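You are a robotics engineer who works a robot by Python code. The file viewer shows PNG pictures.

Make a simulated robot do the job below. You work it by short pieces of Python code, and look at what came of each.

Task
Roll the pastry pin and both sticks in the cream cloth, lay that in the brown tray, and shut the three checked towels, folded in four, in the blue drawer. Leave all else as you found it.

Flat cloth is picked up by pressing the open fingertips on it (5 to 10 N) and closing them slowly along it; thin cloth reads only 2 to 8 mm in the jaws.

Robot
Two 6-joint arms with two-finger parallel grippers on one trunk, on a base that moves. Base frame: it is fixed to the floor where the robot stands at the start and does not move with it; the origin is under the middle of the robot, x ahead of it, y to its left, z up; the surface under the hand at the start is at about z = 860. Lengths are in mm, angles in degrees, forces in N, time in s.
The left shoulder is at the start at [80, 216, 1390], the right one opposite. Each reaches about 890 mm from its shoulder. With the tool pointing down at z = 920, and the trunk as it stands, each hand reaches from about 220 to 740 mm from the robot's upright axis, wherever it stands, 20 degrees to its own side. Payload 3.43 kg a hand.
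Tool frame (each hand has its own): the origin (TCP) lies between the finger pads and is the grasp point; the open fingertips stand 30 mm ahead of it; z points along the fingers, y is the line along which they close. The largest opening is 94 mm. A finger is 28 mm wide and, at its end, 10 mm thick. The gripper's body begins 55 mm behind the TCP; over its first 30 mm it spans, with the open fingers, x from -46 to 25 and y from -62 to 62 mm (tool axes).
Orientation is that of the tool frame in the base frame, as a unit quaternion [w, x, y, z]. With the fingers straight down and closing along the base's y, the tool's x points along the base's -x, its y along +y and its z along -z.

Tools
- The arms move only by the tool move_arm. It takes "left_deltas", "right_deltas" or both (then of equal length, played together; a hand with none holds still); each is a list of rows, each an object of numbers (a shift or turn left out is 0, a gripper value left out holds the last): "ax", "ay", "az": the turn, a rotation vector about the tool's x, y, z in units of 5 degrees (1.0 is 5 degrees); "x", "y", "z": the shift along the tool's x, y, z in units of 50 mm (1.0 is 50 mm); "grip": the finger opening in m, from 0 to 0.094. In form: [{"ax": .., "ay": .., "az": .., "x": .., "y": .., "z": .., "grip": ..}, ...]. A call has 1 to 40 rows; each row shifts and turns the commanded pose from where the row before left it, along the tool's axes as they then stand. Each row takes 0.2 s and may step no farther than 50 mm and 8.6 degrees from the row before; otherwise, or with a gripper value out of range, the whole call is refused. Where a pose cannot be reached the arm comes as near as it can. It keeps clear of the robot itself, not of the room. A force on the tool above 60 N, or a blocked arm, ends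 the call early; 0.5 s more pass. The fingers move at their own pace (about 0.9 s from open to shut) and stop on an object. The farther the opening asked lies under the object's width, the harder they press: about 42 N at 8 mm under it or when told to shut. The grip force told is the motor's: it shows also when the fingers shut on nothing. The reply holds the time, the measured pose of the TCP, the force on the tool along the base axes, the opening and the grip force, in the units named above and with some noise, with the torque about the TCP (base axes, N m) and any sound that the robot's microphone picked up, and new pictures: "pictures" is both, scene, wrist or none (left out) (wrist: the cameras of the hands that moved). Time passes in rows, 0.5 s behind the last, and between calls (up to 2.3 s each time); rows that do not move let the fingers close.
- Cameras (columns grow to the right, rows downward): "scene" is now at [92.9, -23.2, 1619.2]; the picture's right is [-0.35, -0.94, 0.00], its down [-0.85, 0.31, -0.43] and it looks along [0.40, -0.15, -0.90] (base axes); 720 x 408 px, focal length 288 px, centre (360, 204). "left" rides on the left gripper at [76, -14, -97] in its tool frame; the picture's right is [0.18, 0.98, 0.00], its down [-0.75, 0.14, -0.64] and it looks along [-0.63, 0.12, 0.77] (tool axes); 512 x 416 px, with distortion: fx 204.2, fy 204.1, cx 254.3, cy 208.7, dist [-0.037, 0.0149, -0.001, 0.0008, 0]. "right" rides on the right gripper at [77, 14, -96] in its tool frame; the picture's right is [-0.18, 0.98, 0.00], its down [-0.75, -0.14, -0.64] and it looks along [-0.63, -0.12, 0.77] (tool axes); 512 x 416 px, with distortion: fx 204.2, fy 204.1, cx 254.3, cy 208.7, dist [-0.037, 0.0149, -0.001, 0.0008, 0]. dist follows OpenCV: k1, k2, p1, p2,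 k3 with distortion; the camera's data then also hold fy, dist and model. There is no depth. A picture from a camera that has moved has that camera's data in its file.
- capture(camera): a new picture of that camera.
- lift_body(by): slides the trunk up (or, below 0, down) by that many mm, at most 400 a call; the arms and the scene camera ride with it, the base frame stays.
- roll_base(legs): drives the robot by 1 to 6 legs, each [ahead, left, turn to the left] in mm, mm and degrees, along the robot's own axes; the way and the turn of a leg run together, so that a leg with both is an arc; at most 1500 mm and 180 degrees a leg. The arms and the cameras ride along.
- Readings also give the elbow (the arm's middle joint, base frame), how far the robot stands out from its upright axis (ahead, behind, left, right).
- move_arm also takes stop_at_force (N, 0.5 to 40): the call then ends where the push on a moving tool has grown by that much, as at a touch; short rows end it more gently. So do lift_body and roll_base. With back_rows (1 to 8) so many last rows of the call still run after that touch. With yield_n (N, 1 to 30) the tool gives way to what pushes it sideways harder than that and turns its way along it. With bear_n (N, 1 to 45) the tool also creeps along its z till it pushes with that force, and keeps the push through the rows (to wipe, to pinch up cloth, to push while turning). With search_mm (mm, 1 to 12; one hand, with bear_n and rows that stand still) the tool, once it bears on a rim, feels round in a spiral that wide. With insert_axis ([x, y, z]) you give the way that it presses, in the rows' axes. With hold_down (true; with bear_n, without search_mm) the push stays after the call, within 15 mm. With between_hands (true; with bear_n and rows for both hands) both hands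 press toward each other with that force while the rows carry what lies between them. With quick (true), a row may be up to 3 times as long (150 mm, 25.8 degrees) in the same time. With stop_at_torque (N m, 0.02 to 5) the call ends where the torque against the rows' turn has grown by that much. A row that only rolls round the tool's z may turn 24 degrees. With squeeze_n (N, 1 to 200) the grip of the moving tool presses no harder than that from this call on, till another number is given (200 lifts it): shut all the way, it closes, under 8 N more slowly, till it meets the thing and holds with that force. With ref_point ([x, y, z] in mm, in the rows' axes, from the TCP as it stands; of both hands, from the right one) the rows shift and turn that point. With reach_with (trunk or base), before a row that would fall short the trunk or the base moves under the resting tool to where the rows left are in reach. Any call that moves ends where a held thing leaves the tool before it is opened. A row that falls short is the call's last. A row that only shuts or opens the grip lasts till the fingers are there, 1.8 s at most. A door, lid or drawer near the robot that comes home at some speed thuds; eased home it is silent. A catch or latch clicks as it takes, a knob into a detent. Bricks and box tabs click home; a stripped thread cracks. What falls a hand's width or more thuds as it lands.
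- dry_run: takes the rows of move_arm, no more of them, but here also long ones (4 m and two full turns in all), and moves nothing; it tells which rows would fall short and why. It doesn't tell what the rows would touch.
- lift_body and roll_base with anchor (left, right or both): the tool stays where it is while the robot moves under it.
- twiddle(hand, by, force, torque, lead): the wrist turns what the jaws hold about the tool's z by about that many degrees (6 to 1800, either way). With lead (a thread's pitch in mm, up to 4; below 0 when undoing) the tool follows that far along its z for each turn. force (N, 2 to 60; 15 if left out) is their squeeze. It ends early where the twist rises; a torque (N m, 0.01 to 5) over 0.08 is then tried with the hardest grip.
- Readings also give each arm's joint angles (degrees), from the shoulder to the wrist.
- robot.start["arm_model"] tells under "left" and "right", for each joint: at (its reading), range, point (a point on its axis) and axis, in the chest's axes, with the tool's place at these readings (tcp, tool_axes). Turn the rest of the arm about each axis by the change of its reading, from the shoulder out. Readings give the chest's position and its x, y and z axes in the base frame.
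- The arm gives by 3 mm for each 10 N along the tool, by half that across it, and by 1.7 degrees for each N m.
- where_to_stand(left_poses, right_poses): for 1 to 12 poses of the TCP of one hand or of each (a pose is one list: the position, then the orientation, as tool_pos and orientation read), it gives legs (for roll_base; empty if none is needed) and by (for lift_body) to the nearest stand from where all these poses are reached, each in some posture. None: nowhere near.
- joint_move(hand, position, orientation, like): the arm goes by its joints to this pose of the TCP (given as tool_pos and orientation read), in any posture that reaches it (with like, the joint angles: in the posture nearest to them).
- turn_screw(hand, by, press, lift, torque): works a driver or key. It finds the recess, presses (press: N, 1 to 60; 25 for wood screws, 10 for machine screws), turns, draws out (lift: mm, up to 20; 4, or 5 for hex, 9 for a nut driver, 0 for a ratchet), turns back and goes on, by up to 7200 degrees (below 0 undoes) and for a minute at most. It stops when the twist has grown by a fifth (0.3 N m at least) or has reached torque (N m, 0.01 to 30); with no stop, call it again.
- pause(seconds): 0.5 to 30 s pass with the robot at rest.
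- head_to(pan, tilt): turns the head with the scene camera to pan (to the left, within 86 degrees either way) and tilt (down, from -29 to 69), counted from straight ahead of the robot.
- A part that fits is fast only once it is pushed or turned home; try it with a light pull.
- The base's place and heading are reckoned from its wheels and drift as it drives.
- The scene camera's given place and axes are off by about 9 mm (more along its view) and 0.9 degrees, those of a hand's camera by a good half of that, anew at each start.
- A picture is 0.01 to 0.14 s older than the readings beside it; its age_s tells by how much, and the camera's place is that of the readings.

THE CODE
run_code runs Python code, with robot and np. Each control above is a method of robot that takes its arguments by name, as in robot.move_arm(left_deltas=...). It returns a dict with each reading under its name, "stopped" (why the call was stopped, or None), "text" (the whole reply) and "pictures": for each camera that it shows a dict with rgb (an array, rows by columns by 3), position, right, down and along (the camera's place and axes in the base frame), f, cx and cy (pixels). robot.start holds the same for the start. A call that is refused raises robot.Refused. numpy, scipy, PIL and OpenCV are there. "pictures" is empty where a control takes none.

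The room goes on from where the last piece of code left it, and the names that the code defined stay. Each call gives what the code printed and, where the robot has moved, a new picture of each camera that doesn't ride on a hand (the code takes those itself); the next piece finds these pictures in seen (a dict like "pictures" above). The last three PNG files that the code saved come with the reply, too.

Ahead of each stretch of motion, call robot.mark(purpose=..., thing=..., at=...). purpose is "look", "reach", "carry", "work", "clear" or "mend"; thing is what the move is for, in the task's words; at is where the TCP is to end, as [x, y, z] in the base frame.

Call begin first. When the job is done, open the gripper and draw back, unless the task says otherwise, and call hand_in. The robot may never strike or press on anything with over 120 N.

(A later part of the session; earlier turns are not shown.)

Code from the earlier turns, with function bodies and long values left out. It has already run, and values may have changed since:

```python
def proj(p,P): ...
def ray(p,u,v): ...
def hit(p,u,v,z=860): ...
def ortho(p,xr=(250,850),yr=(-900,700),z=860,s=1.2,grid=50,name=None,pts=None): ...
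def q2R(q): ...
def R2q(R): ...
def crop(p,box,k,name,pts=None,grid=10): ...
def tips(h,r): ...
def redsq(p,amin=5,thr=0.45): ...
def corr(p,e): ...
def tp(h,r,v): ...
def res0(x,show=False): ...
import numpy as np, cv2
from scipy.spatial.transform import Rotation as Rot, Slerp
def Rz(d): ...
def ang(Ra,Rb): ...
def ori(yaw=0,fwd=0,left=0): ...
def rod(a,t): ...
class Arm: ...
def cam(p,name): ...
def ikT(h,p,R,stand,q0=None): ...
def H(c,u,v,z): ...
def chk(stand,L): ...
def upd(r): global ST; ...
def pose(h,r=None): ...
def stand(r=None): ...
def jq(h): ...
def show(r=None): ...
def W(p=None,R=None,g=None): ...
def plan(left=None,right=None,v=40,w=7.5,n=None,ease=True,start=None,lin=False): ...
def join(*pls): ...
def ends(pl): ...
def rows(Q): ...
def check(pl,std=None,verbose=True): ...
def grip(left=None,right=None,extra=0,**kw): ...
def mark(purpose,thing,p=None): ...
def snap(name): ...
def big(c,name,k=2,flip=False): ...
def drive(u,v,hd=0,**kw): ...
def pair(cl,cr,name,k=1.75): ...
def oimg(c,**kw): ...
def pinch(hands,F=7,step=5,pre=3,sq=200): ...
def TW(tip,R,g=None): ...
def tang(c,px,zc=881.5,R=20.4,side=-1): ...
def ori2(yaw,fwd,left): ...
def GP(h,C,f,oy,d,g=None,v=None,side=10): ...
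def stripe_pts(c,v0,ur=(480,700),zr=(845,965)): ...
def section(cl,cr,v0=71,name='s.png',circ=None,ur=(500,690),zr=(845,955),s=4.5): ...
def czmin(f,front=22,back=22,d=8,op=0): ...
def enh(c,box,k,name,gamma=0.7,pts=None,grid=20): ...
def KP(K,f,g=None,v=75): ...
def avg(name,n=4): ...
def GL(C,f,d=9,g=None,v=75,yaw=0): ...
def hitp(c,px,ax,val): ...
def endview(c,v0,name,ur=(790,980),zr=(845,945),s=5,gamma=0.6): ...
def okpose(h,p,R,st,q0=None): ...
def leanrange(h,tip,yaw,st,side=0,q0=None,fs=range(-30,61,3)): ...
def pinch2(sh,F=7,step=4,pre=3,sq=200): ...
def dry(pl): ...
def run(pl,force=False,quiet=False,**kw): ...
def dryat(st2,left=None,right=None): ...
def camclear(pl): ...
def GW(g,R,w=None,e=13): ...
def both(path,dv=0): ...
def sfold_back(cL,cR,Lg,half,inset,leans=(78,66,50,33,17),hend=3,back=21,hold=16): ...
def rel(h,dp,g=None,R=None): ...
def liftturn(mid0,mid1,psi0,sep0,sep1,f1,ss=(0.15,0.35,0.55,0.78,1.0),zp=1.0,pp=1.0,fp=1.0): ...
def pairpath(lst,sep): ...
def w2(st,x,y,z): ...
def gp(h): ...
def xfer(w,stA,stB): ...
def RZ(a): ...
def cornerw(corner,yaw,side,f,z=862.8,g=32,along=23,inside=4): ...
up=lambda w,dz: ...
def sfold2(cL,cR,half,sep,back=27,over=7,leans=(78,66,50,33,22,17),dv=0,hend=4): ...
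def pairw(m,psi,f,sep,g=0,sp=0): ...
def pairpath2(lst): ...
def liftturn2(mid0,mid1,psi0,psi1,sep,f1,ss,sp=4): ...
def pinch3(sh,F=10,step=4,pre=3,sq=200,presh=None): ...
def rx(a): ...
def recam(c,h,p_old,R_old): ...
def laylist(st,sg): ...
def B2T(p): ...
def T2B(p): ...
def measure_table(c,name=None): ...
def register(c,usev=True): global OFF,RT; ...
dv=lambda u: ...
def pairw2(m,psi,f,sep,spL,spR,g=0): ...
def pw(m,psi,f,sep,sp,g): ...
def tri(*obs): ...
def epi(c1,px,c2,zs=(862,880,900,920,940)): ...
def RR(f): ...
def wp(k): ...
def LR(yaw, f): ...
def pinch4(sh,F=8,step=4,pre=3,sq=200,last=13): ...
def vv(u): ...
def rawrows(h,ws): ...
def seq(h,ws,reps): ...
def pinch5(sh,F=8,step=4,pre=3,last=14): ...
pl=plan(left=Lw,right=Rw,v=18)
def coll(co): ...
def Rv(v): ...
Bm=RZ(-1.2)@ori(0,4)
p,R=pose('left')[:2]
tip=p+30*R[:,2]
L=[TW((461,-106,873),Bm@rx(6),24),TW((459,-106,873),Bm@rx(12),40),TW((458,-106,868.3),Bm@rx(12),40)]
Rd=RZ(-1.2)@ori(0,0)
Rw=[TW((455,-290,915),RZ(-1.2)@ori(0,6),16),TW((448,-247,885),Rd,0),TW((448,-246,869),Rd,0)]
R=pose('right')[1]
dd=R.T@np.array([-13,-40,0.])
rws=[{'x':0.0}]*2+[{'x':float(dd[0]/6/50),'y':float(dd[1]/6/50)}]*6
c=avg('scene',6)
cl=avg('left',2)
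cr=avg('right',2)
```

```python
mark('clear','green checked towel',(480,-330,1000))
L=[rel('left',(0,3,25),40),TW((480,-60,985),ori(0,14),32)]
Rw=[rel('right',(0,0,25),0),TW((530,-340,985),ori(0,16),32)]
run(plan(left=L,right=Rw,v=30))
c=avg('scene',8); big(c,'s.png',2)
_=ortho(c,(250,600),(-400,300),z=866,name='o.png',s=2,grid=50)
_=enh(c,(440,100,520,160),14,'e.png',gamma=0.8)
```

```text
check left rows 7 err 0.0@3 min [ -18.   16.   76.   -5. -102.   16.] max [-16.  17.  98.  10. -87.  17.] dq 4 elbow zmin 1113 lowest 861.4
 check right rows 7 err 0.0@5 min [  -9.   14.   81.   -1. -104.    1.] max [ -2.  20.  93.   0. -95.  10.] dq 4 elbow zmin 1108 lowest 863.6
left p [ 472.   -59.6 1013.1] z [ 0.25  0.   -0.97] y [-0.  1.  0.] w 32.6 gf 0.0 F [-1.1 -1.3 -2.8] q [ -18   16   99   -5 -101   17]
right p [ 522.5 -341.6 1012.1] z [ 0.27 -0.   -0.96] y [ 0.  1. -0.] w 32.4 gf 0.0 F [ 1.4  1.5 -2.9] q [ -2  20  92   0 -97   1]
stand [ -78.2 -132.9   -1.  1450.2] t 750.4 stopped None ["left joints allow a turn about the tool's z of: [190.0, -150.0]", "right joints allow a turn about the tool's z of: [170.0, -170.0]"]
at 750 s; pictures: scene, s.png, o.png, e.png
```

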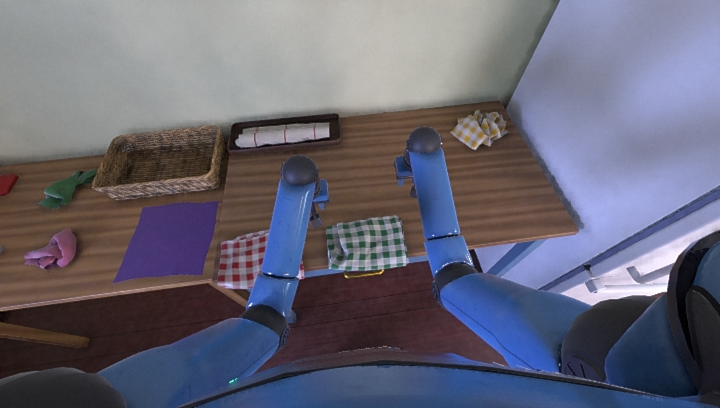

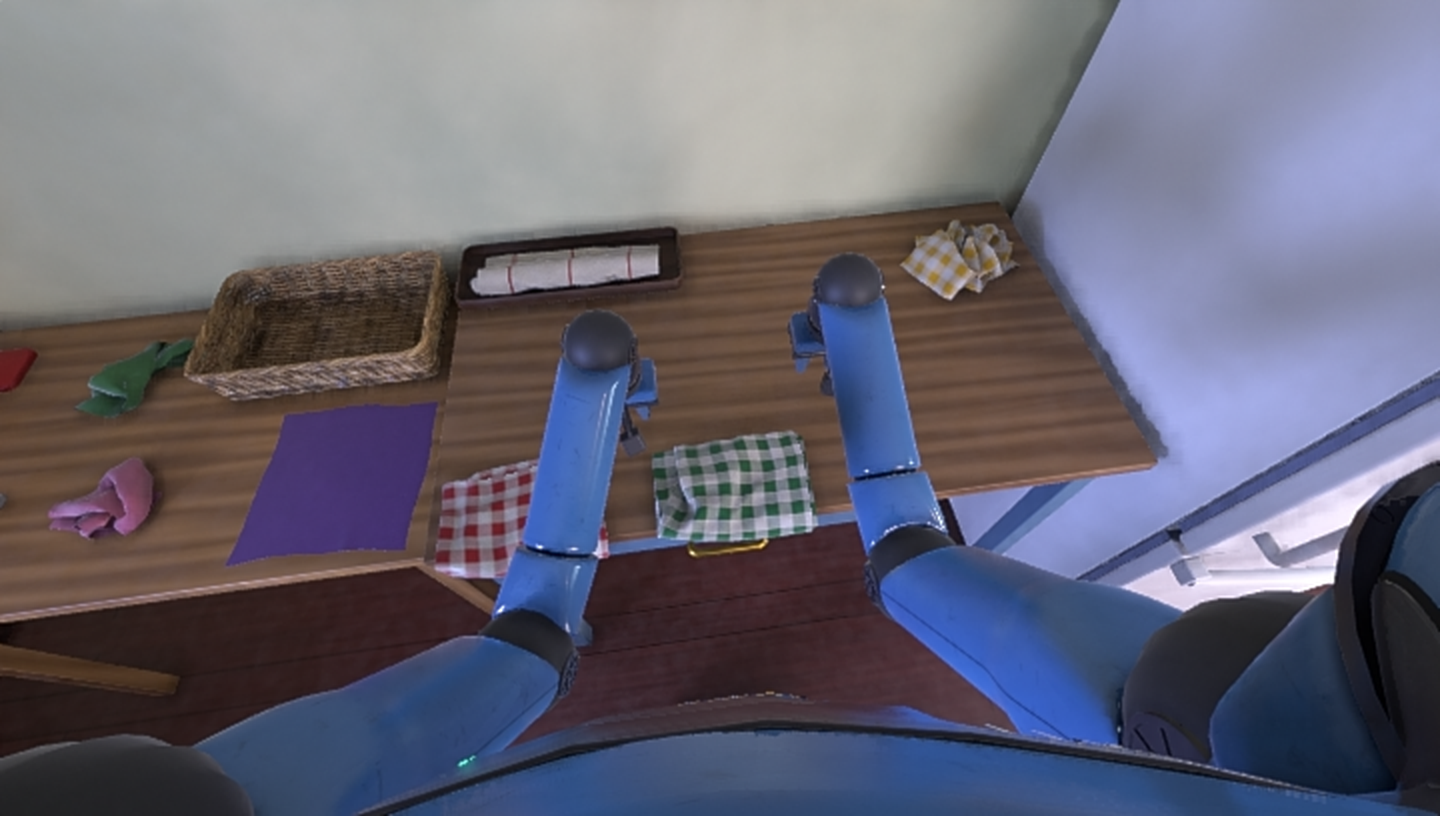

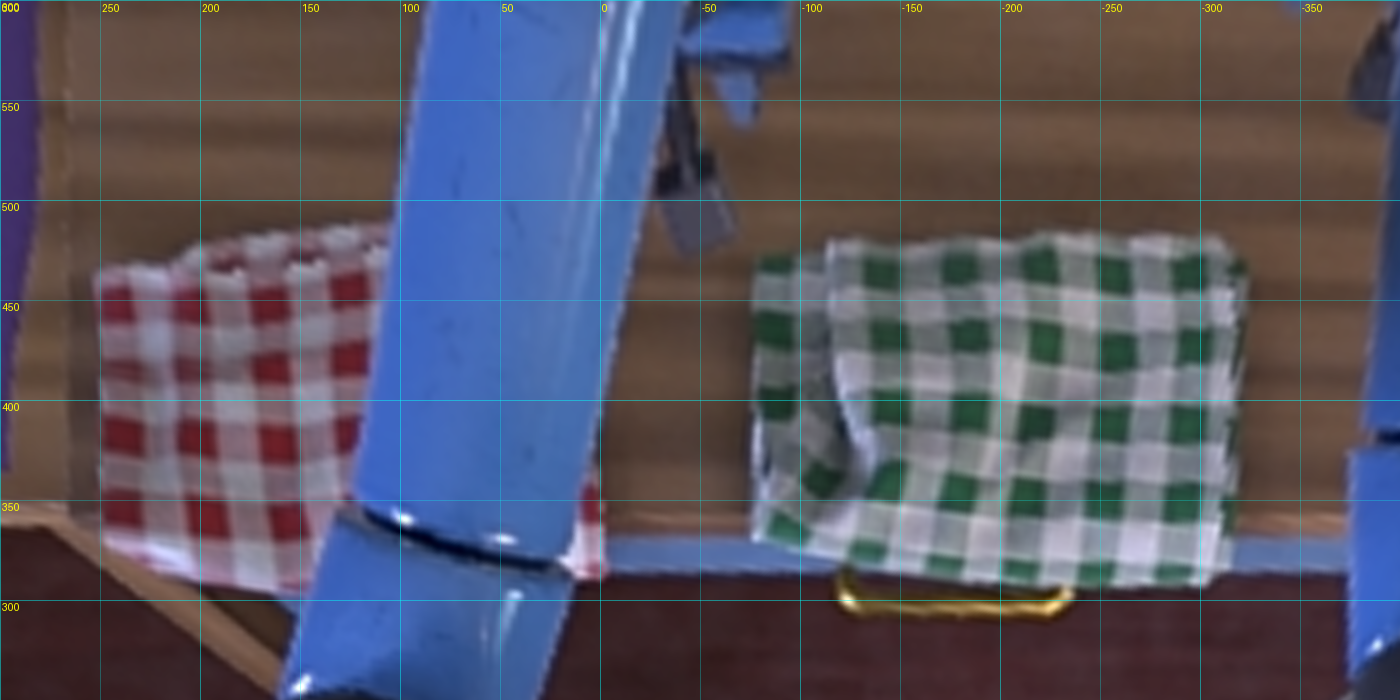

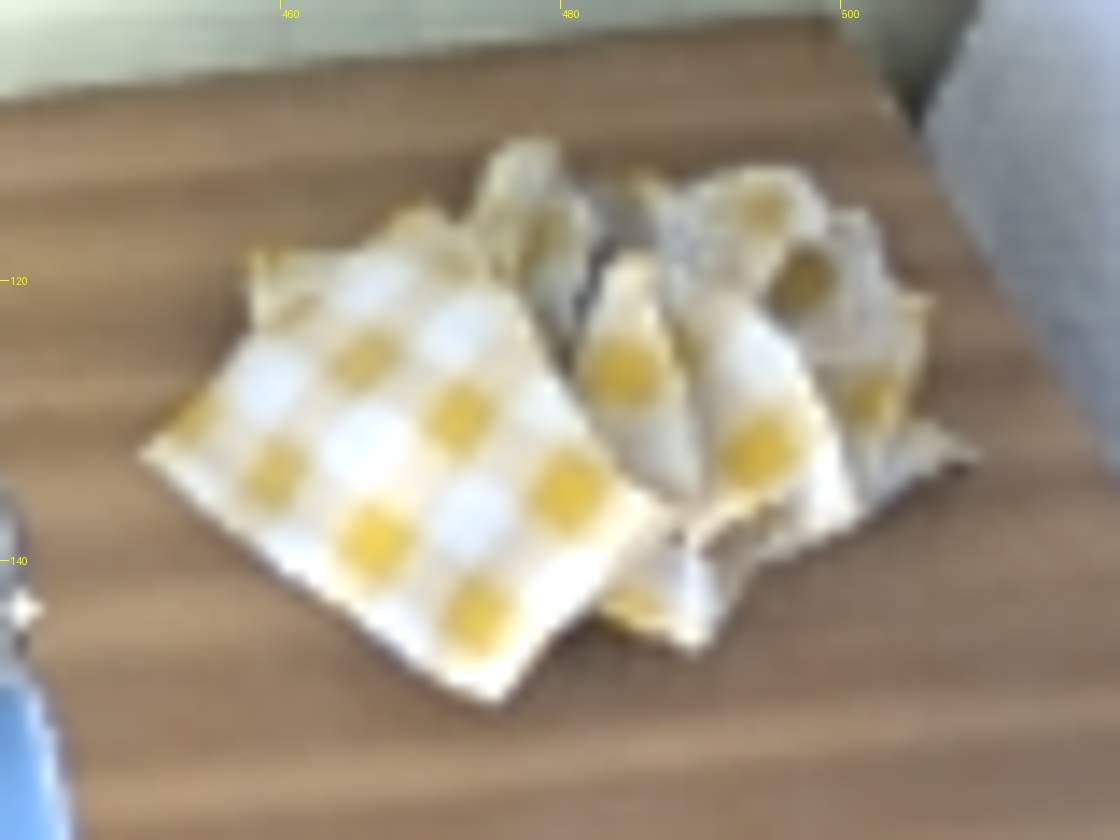

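```python
A=hit(c,450,132.5,z=864); print(A,hit(c,475,150,z=866),hit(c,458,124,z=868))
stA=stand(); stB=(135,-470,0,stA[3])
wA,eA=cornerw(A[:2],46,+1,15,z=863,along=24,inside=5)
wLh=TW((640,-255,1000),ori(-49,0),32); wLh=TW((640,-255,1000),RZ(-49)@ori(0,45),32)
mark('reach','yellow checked towel',wA[0])
print(dryat(stB,[wLh],[up(wA,90),wA]))
pl=plan(left=[xfer(wLh,stA,stB)],right=[xfer(up(wA,100),stA,stB)],v=35,w=8.2)
run(pl)
drive(135,-470,0)
c=avg('scene',6); big(c,'s.png',2)
cr=avg('right',4); big(cr,'r.png',2)
```

```text
[ 826.77897688 -600.60602241  864.        ] [ 720.10513646 -665.00303577  866.        ] [ 864.89713295 -644.93320048  868.        ]
Traceback (most recent call last):
  File "code264", line 7, in <module>
    print(dryat(stB,[wLh],[up(wA,90),wA]))
          ~~~~~^^^^^^^^^^^^^^^^^^^^^^^^^^
  File "code109", line 10, in dryat
    d=robot.dry_run(**a); return d['text'][:420]
Refused: give rows for one hand, or as many for the one as for the other
at 750 s; pictures: none, as the robot has not moved
```

```python
print(dryat(stB,[wLh,wLh],[up(wA,90),wA]))
pl=plan(left=[xfer(wLh,stA,stB)],right=[xfer(up(wA,100),stA,stB)],v=35,w=8.2)
run(pl)
drive(135,-470,0)
c=avg('scene',6); big(c,'s.png',2)
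cr=avg('right',4); big(cr,'r.png',2)
```

```text
every row is in reach
 check left rows 9 err 0.0@6 min [ -18.   -2.   99.   -5. -101.  -62.] max [ 22.  16. 115.  42. -88.  17.] dq 12 elbow zmin 1087 lowest 980.8
 check right rows 9 err 0.1@1 min [ -2.  20.  55.  -0. -97. -44.] max [ -2.  41.  92.  10. -85.   1.] dq 6 elbow zmin 1124 lowest 963.0
left p [ 416.6   89.  1020. ] z [ 0.46 -0.54 -0.7 ] y [0.77 0.64 0.  ] w 32.6 gf 0.0 F [ 1.  -1.6 -0.8] q [ 22  -1 112  42 -92 -62]
right p [ 618.8 -301.2  995.2] z [ 0.18  0.18 -0.97] y [-0.71  0.7  -0.  ] w 32.4 gf 0.1 F [ 1.9  0.3 -1.5] q [ -2  40  55  10 -85 -44]
stand [ -78.1 -133.    -1.  1450.2] t 752.7 stopped None ["left joints allow a turn about the tool's z of: [110.0, -230.0]", "right joints allow a turn about the tool's z of: [210.0, -120.0]"]
left p [ 623.4 -240.4 1020.5] z [ 0.47 -0.53 -0.71] y [0.75 0.66 0.  ] w 32.6 gf 0.1 F [ 0.9 -0.2  0.2] q [ 22  -1 112  42 -92 -62]
right p [ 833.5 -626.4  994.7] z [ 0.18  0.19 -0.96] y [-0.72  0.69 -0.  ] w 32.4 gf 0.0 F [ 2.2  1.7 -2.9] q [ -2  40  56  10 -85 -44]
stand [ 133.6 -474.     0.3 1450.2] t 755.8 stopped None []
at 756 s; pictures: scene, s.png, r.png
```

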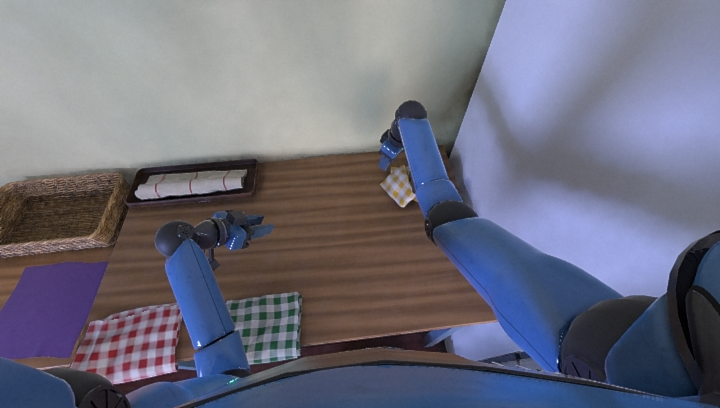

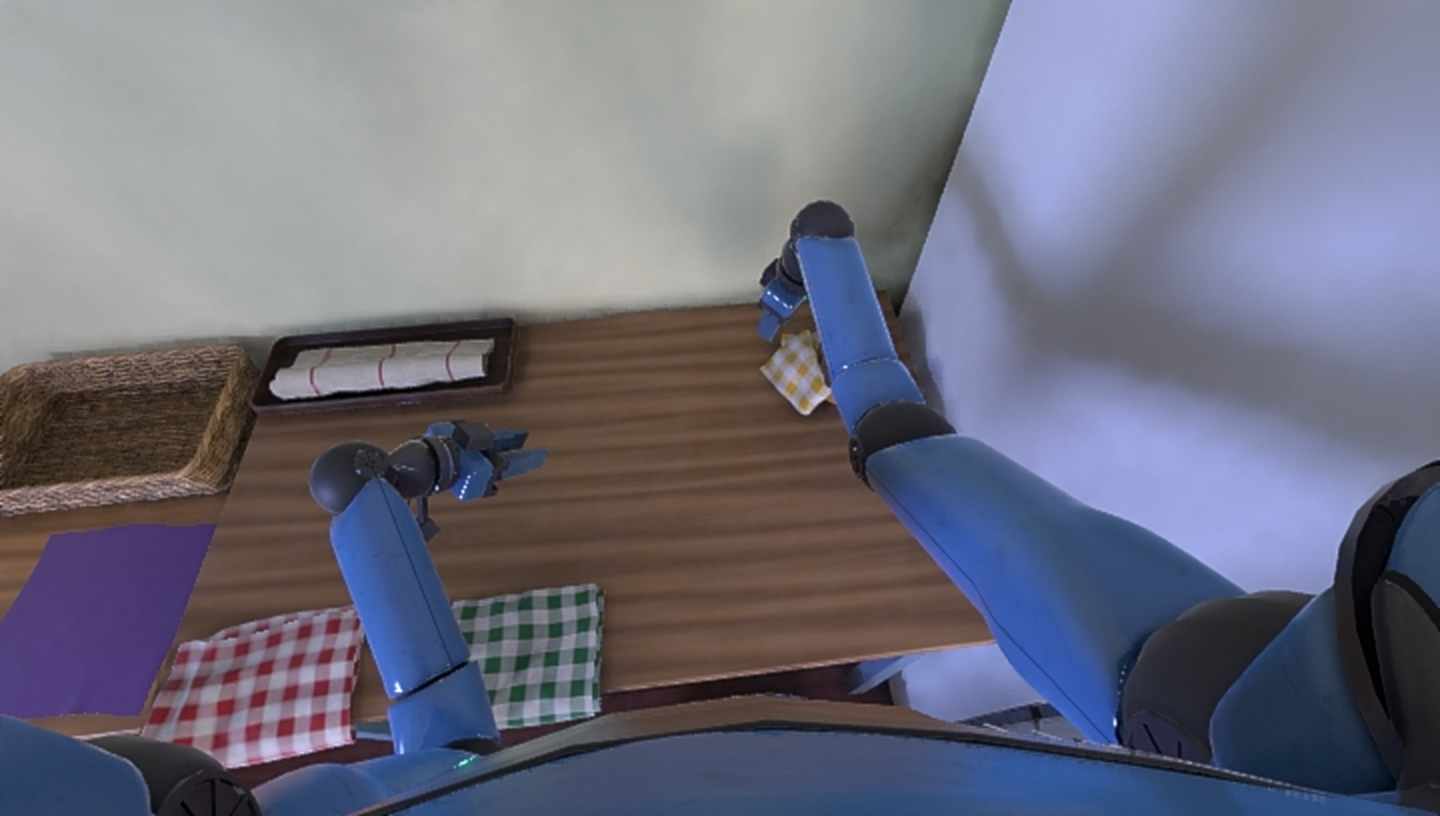

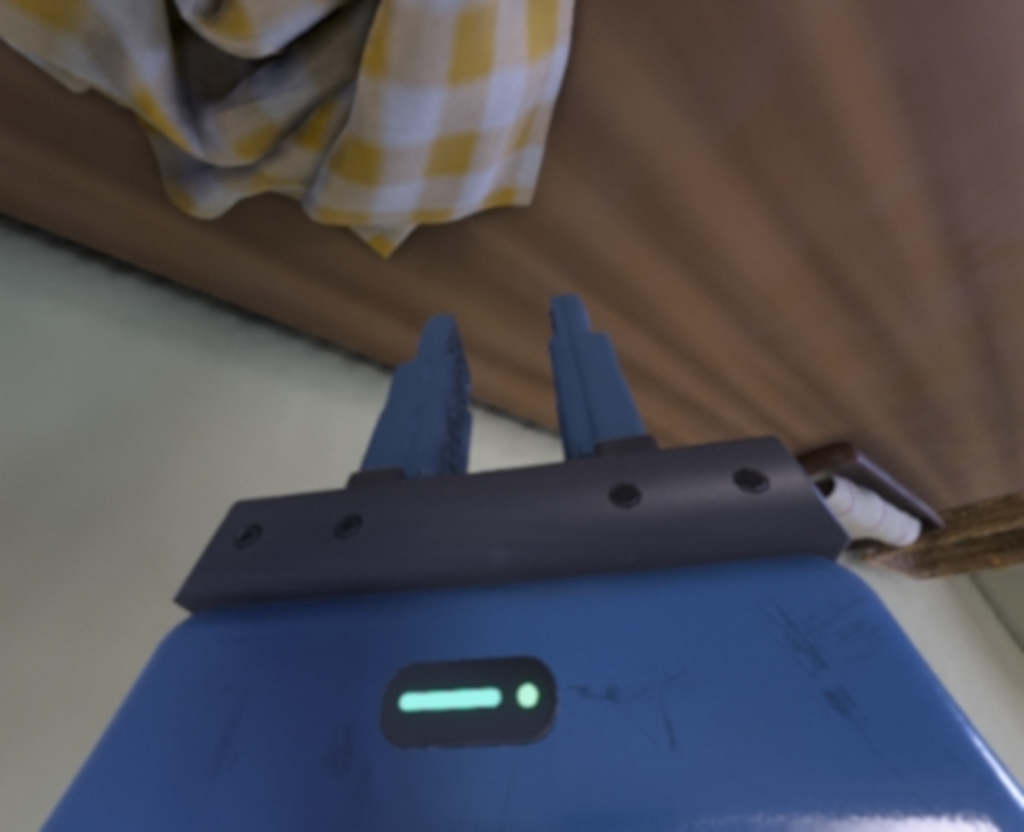

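```python
print(hit(cr,265,102.5,z=863),hit(cr,194,129,z=862))
_=ortho(cr,(740,960),(-780,-560),z=864,name='o.png',s=4.5,grid=20)
cl=avg('left',4); big(cl,'l.png',2)
```

```text
[ 833.06687894 -605.37028824  863.        ] [ 903.96373065 -652.83528067  862.        ]
at 756 s; pictures: o.png, l.png
```

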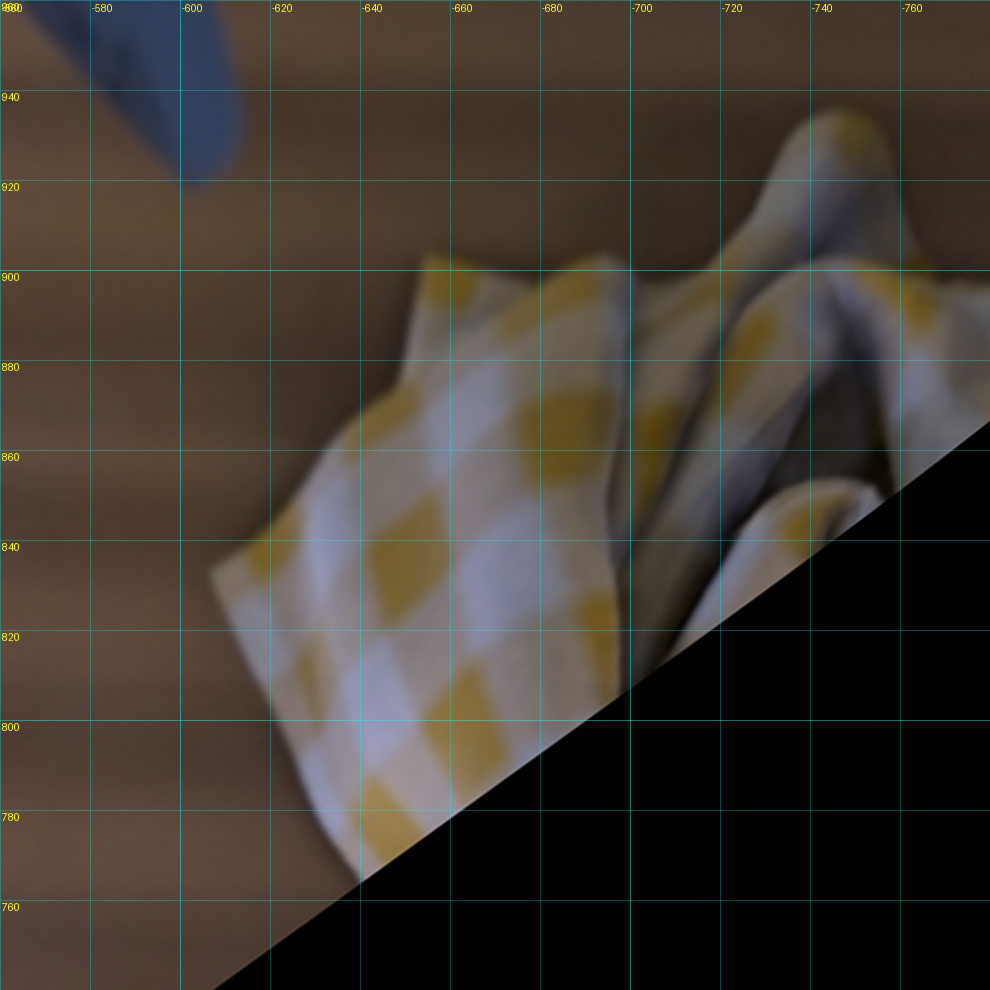

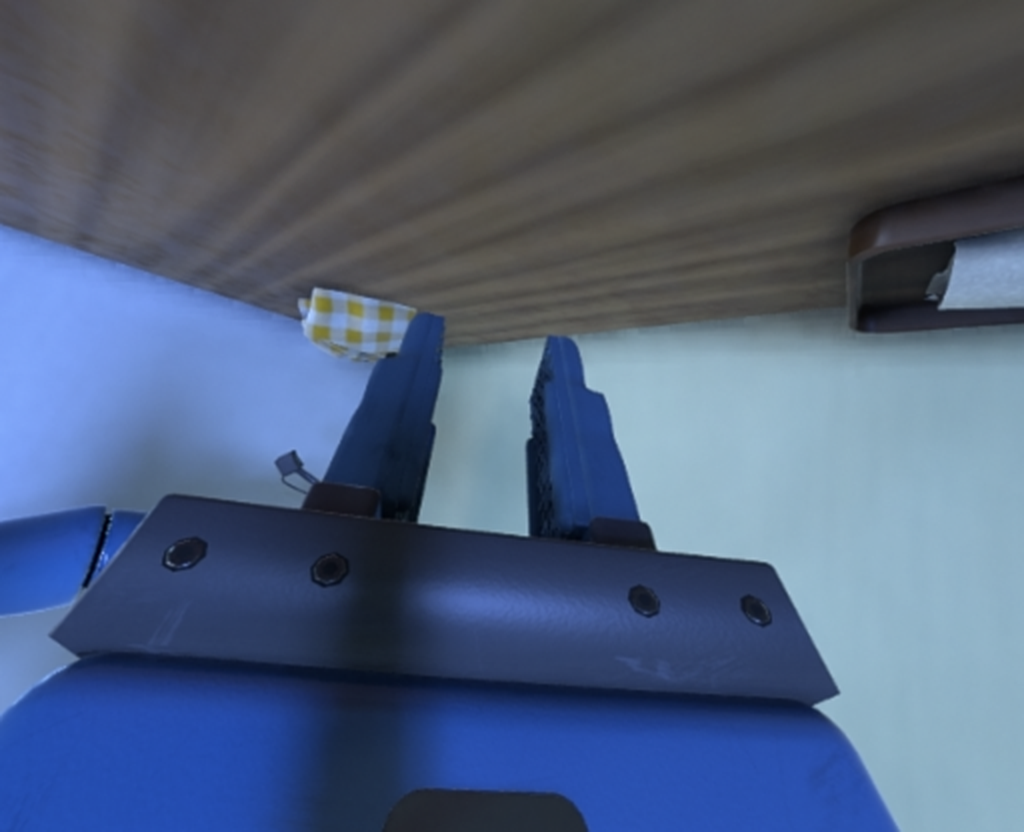

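```python
RA=RZ(46)@ori(0,12)
wP=GW((819,-628,864),RA,14)
mark('reach','yellow checked towel',wP[0])
pl=plan(right=[up(wP,40),wP],left=[TW((635,-235,990),RZ(-25)@ori(0,34),32),TW((630,-215,975),RZ(0)@ori(0,22),32)],v=24,w=8.2)
run(pl)
cr=avg('right',2); big(cr,'r.png',1.6)
```

```text
check left rows 9 err 0.0@3 min [  7.  -4. 112.   3. -94. -62.] max [ 22.  -1. 119.  42. -87.  -7.] dq 8 elbow zmin 1086 lowest 970.1
 check right rows 9 err 0.1@1 min [ -3.  40.  25.   8. -85. -46.] max [ -2.  47.  55.  10. -63. -44.] dq 5 elbow zmin 1198 lowest 864.0
left p [ 617.9 -213.3 1002.8] z [ 0.38  0.   -0.93] y [-0.01  1.   -0.  ] w 32.6 gf 0.0 F [ 0.4 -0.8  0. ] q [  7  -1 117   3 -94  -6]
right p [ 824.2 -622.3  897. ] z [ 0.15  0.15 -0.98] y [-0.72  0.7  -0.  ] w 13.2 gf 0.0 F [ 0.2  1.8 -1. ] q [ -3  47  26   9 -64 -46]
stand [ 133.  -472.3    0.3 1450.2] t 758.7 stopped None ["left joints allow a turn about the tool's z of: [160.0, -170.0]", "right joints allow a turn about the tool's z of: [220.0, -120.0]"]
at 759 s; pictures: scene, r.png
```

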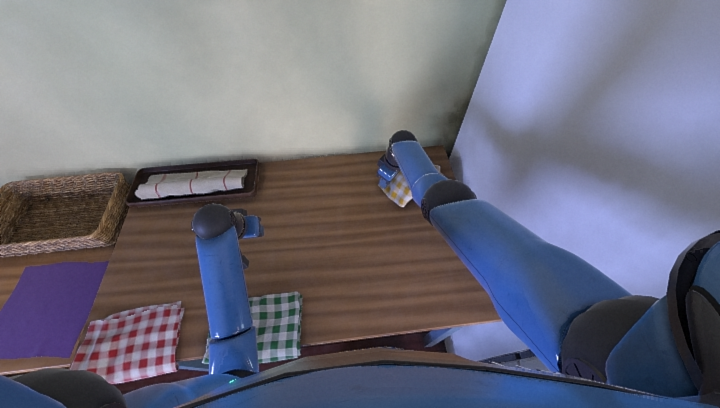

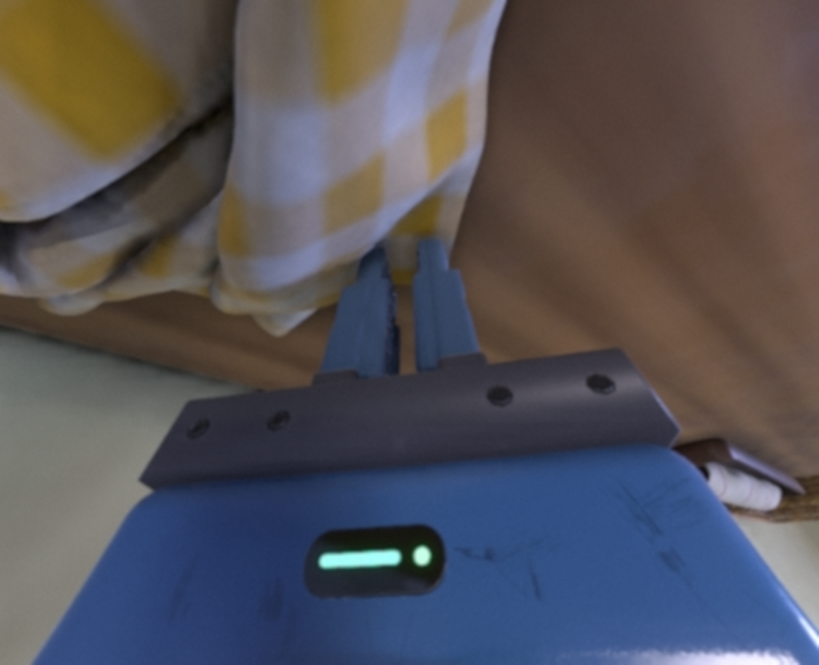

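```python
mark('work','yellow checked towel',(700,-415,896))
R=pose('right')[1]; dd=R.T@np.array([-125,207,0.])
ks=np.array([0.4,0.8,1,1,1,1,1,1,1,0.8,0.4]); ks/=ks.sum()
rws=[{'x':0.0}]*2+[{'x':float(dd[0]*k/50),'y':float(dd[1]*k/50),'z':float(dd[2]*k/50)} for k in ks]
r=upd(robot.move_arm(right_deltas=rws,bear_n=4)); show()
c=avg('scene',6); big(c,'s.png',2)
cl=avg('left',2); cr=avg('right',2); pair(cl,cr,'p.png')
_=ortho(c,(560,980),(-880,-330),z=866,name='o.png',s=2.5,grid=50)
```

```text
left p [ 617.6 -213.4 1002.9] z [ 0.38  0.   -0.93] y [-0.  1. -0.] w 32.6 gf 0.1 F [ 0.3 -0.7  0.1] q [  7  -1 117   3 -94  -6]
right p [ 698.6 -414.7  893.8] z [ 0.15  0.15 -0.98] y [-0.72  0.7  -0.  ] w 13.2 gf 0.1 F [ 0.9 -0.   1.7] q [-28  27  60   4 -76 -18]
stand [ 132.6 -472.3    0.3 1450.2] t 761.8 stopped None ["right joints allow a turn about the tool's z of: [190.0, -150.0]"]
at 762 s; pictures: scene, s.png, p.png, o.png
```

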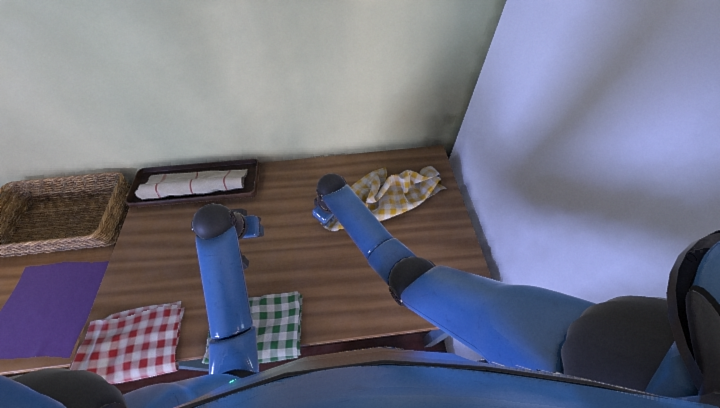

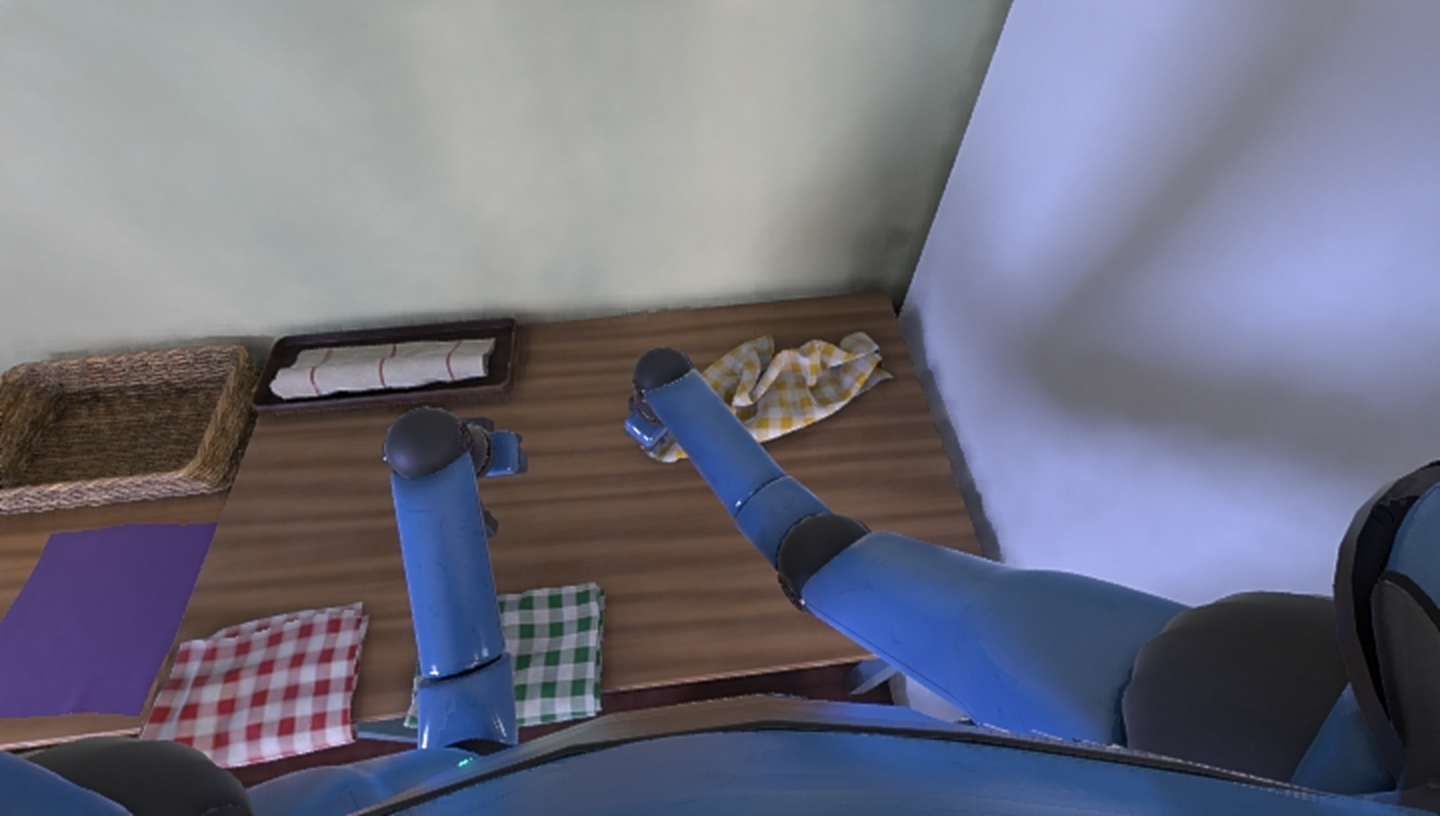

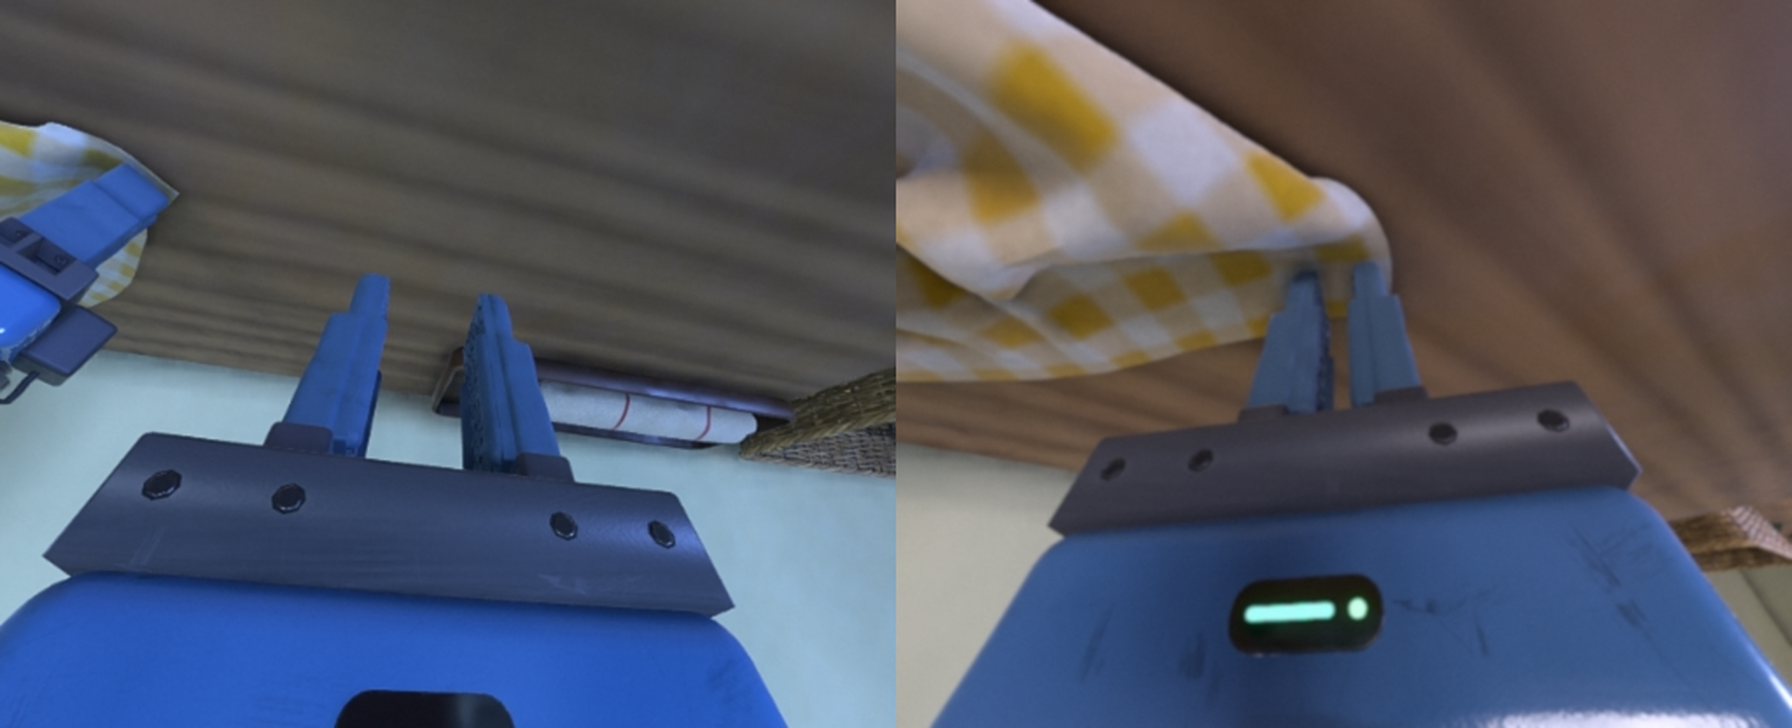

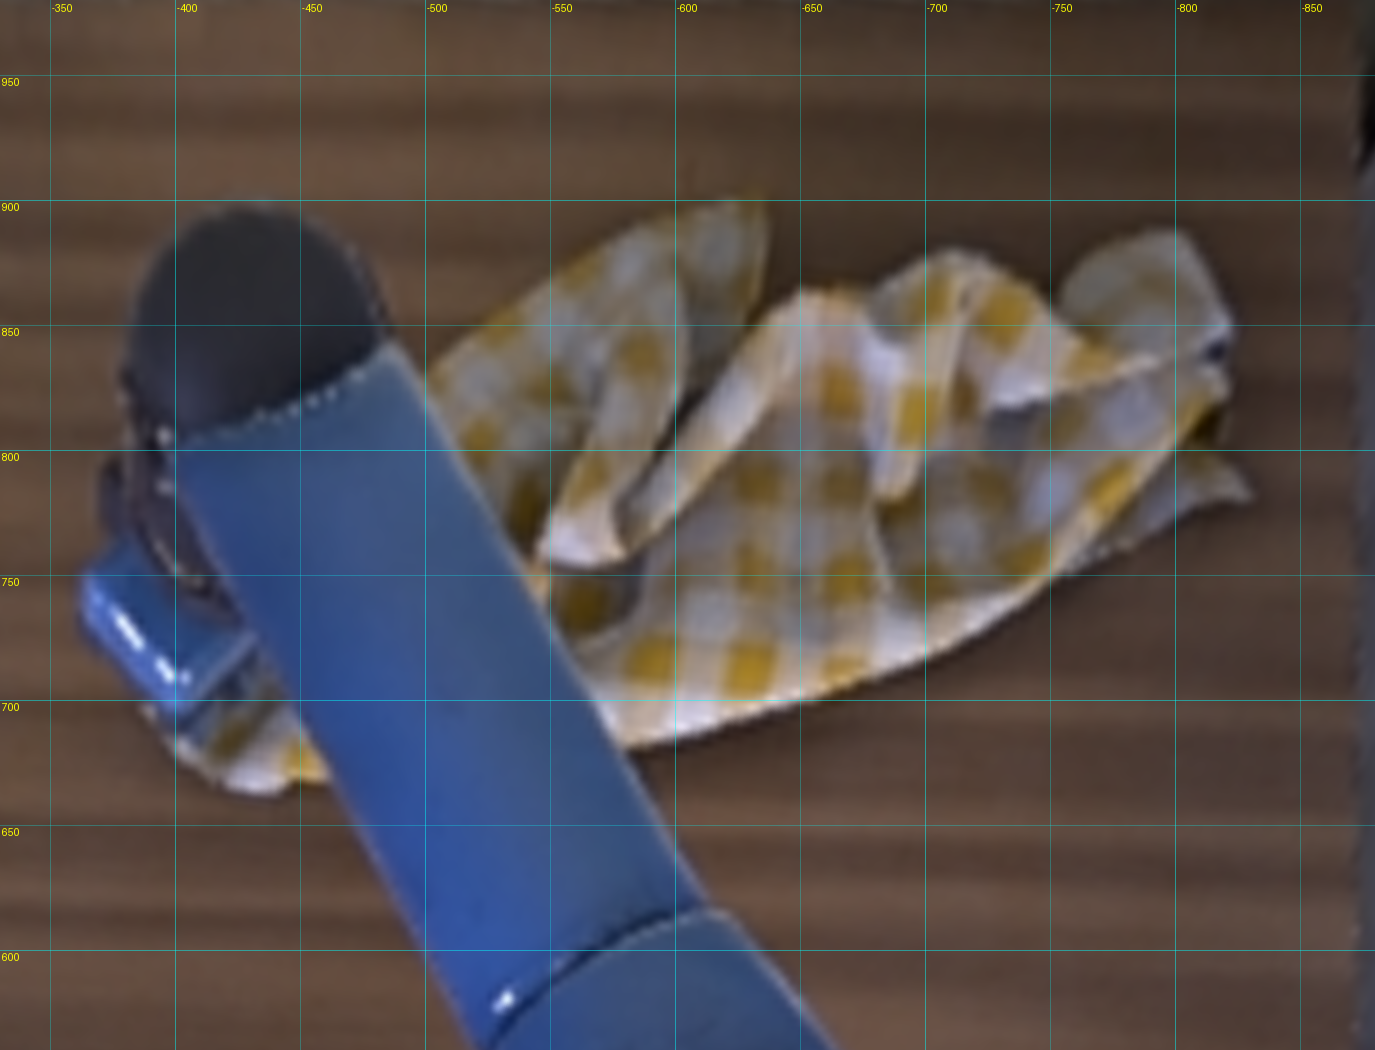

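```python
Ac=hit(cl,101.5,110.5,z=862); print(Ac)
wQ,eQ=cornerw((903,-634),24,-1,20,z=863,along=24,inside=5)
wA,eA=cornerw(Ac[:2],45,+1,5,z=863,along=24,inside=5)
mark('reach','yellow checked towel',wQ[0])
Rw=[rel('right',(0,0,35),20),TW((790,-520,965),RZ(35)@ori(0,18),32),up(wQ,70)]
L=[TW((635,-225,975),RZ(6)@ori(0,20),32),TW((670,-320,960),RZ(27)@ori(0,12),32),up(wA,65)]
pl=plan(left=L,right=Rw,v=32)
print(dryat(stand(),[wA],[wQ]))
run(pl)
cl=avg('left',4); cr=avg('right',4); pair(cl,cr,'p.png')
_=ortho(cl,(620,800),(-530,-350),z=862,name='o1.png',s=5,grid=20)
_=ortho(cr,(780,960),(-710,-530),z=862,name='o2.png',s=5,grid=20)
```

```text
[ 696.87954925 -382.89906406  862.        ]
right hand would fall short: row 1 (row 1: the arm is stretched; short by 49.0 mm and 4.0 degrees; the last pose is in reach with the trunk moved by -50.0 mm; with reach_with the robot looks for a place from which the rows are in reach)
 check left rows 12 err 0.0@4 min [ -19.   -1.   75.   -8. -103.   -6.] max [  7.  26. 117.   3. -94.  63.] dq 7 elbow zmin 1087 lowest 928.0
 check right rows 12 err 0.1@11 min [-28.  27.  36.   4. -88. -22.] max [ -4.  48.  75.   8. -64. -18.] dq 10 elbow zmin 1143 lowest 861.7
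left p [ 708.6 -406.2  958.3] z [ 0.06  0.06 -1.  ] y [-0.7   0.71  0.  ] w 32.6 gf 0.0 F [0.5 0.3 0.2] q [-19  26  75  -4 -98  62]
right p [ 879.7 -618.8  963.4] z [ 0.31  0.14 -0.94] y [-0.41  0.91  0.  ] w 30.2 gf 0.0 F [ 1.3  1.3 -2.6] q [ -4  48  35   8 -64 -23]
stand [ 133.3 -472.4    0.3 1450.2] t 765.3 stopped None ["left joints allow a turn about the tool's z of: [230.0, -110.0]", "right joints allow a turn about the tool's z of: [190.0, -150.0]"]
at 765 s; pictures: scene, p.png, o1.png, o2.png
```

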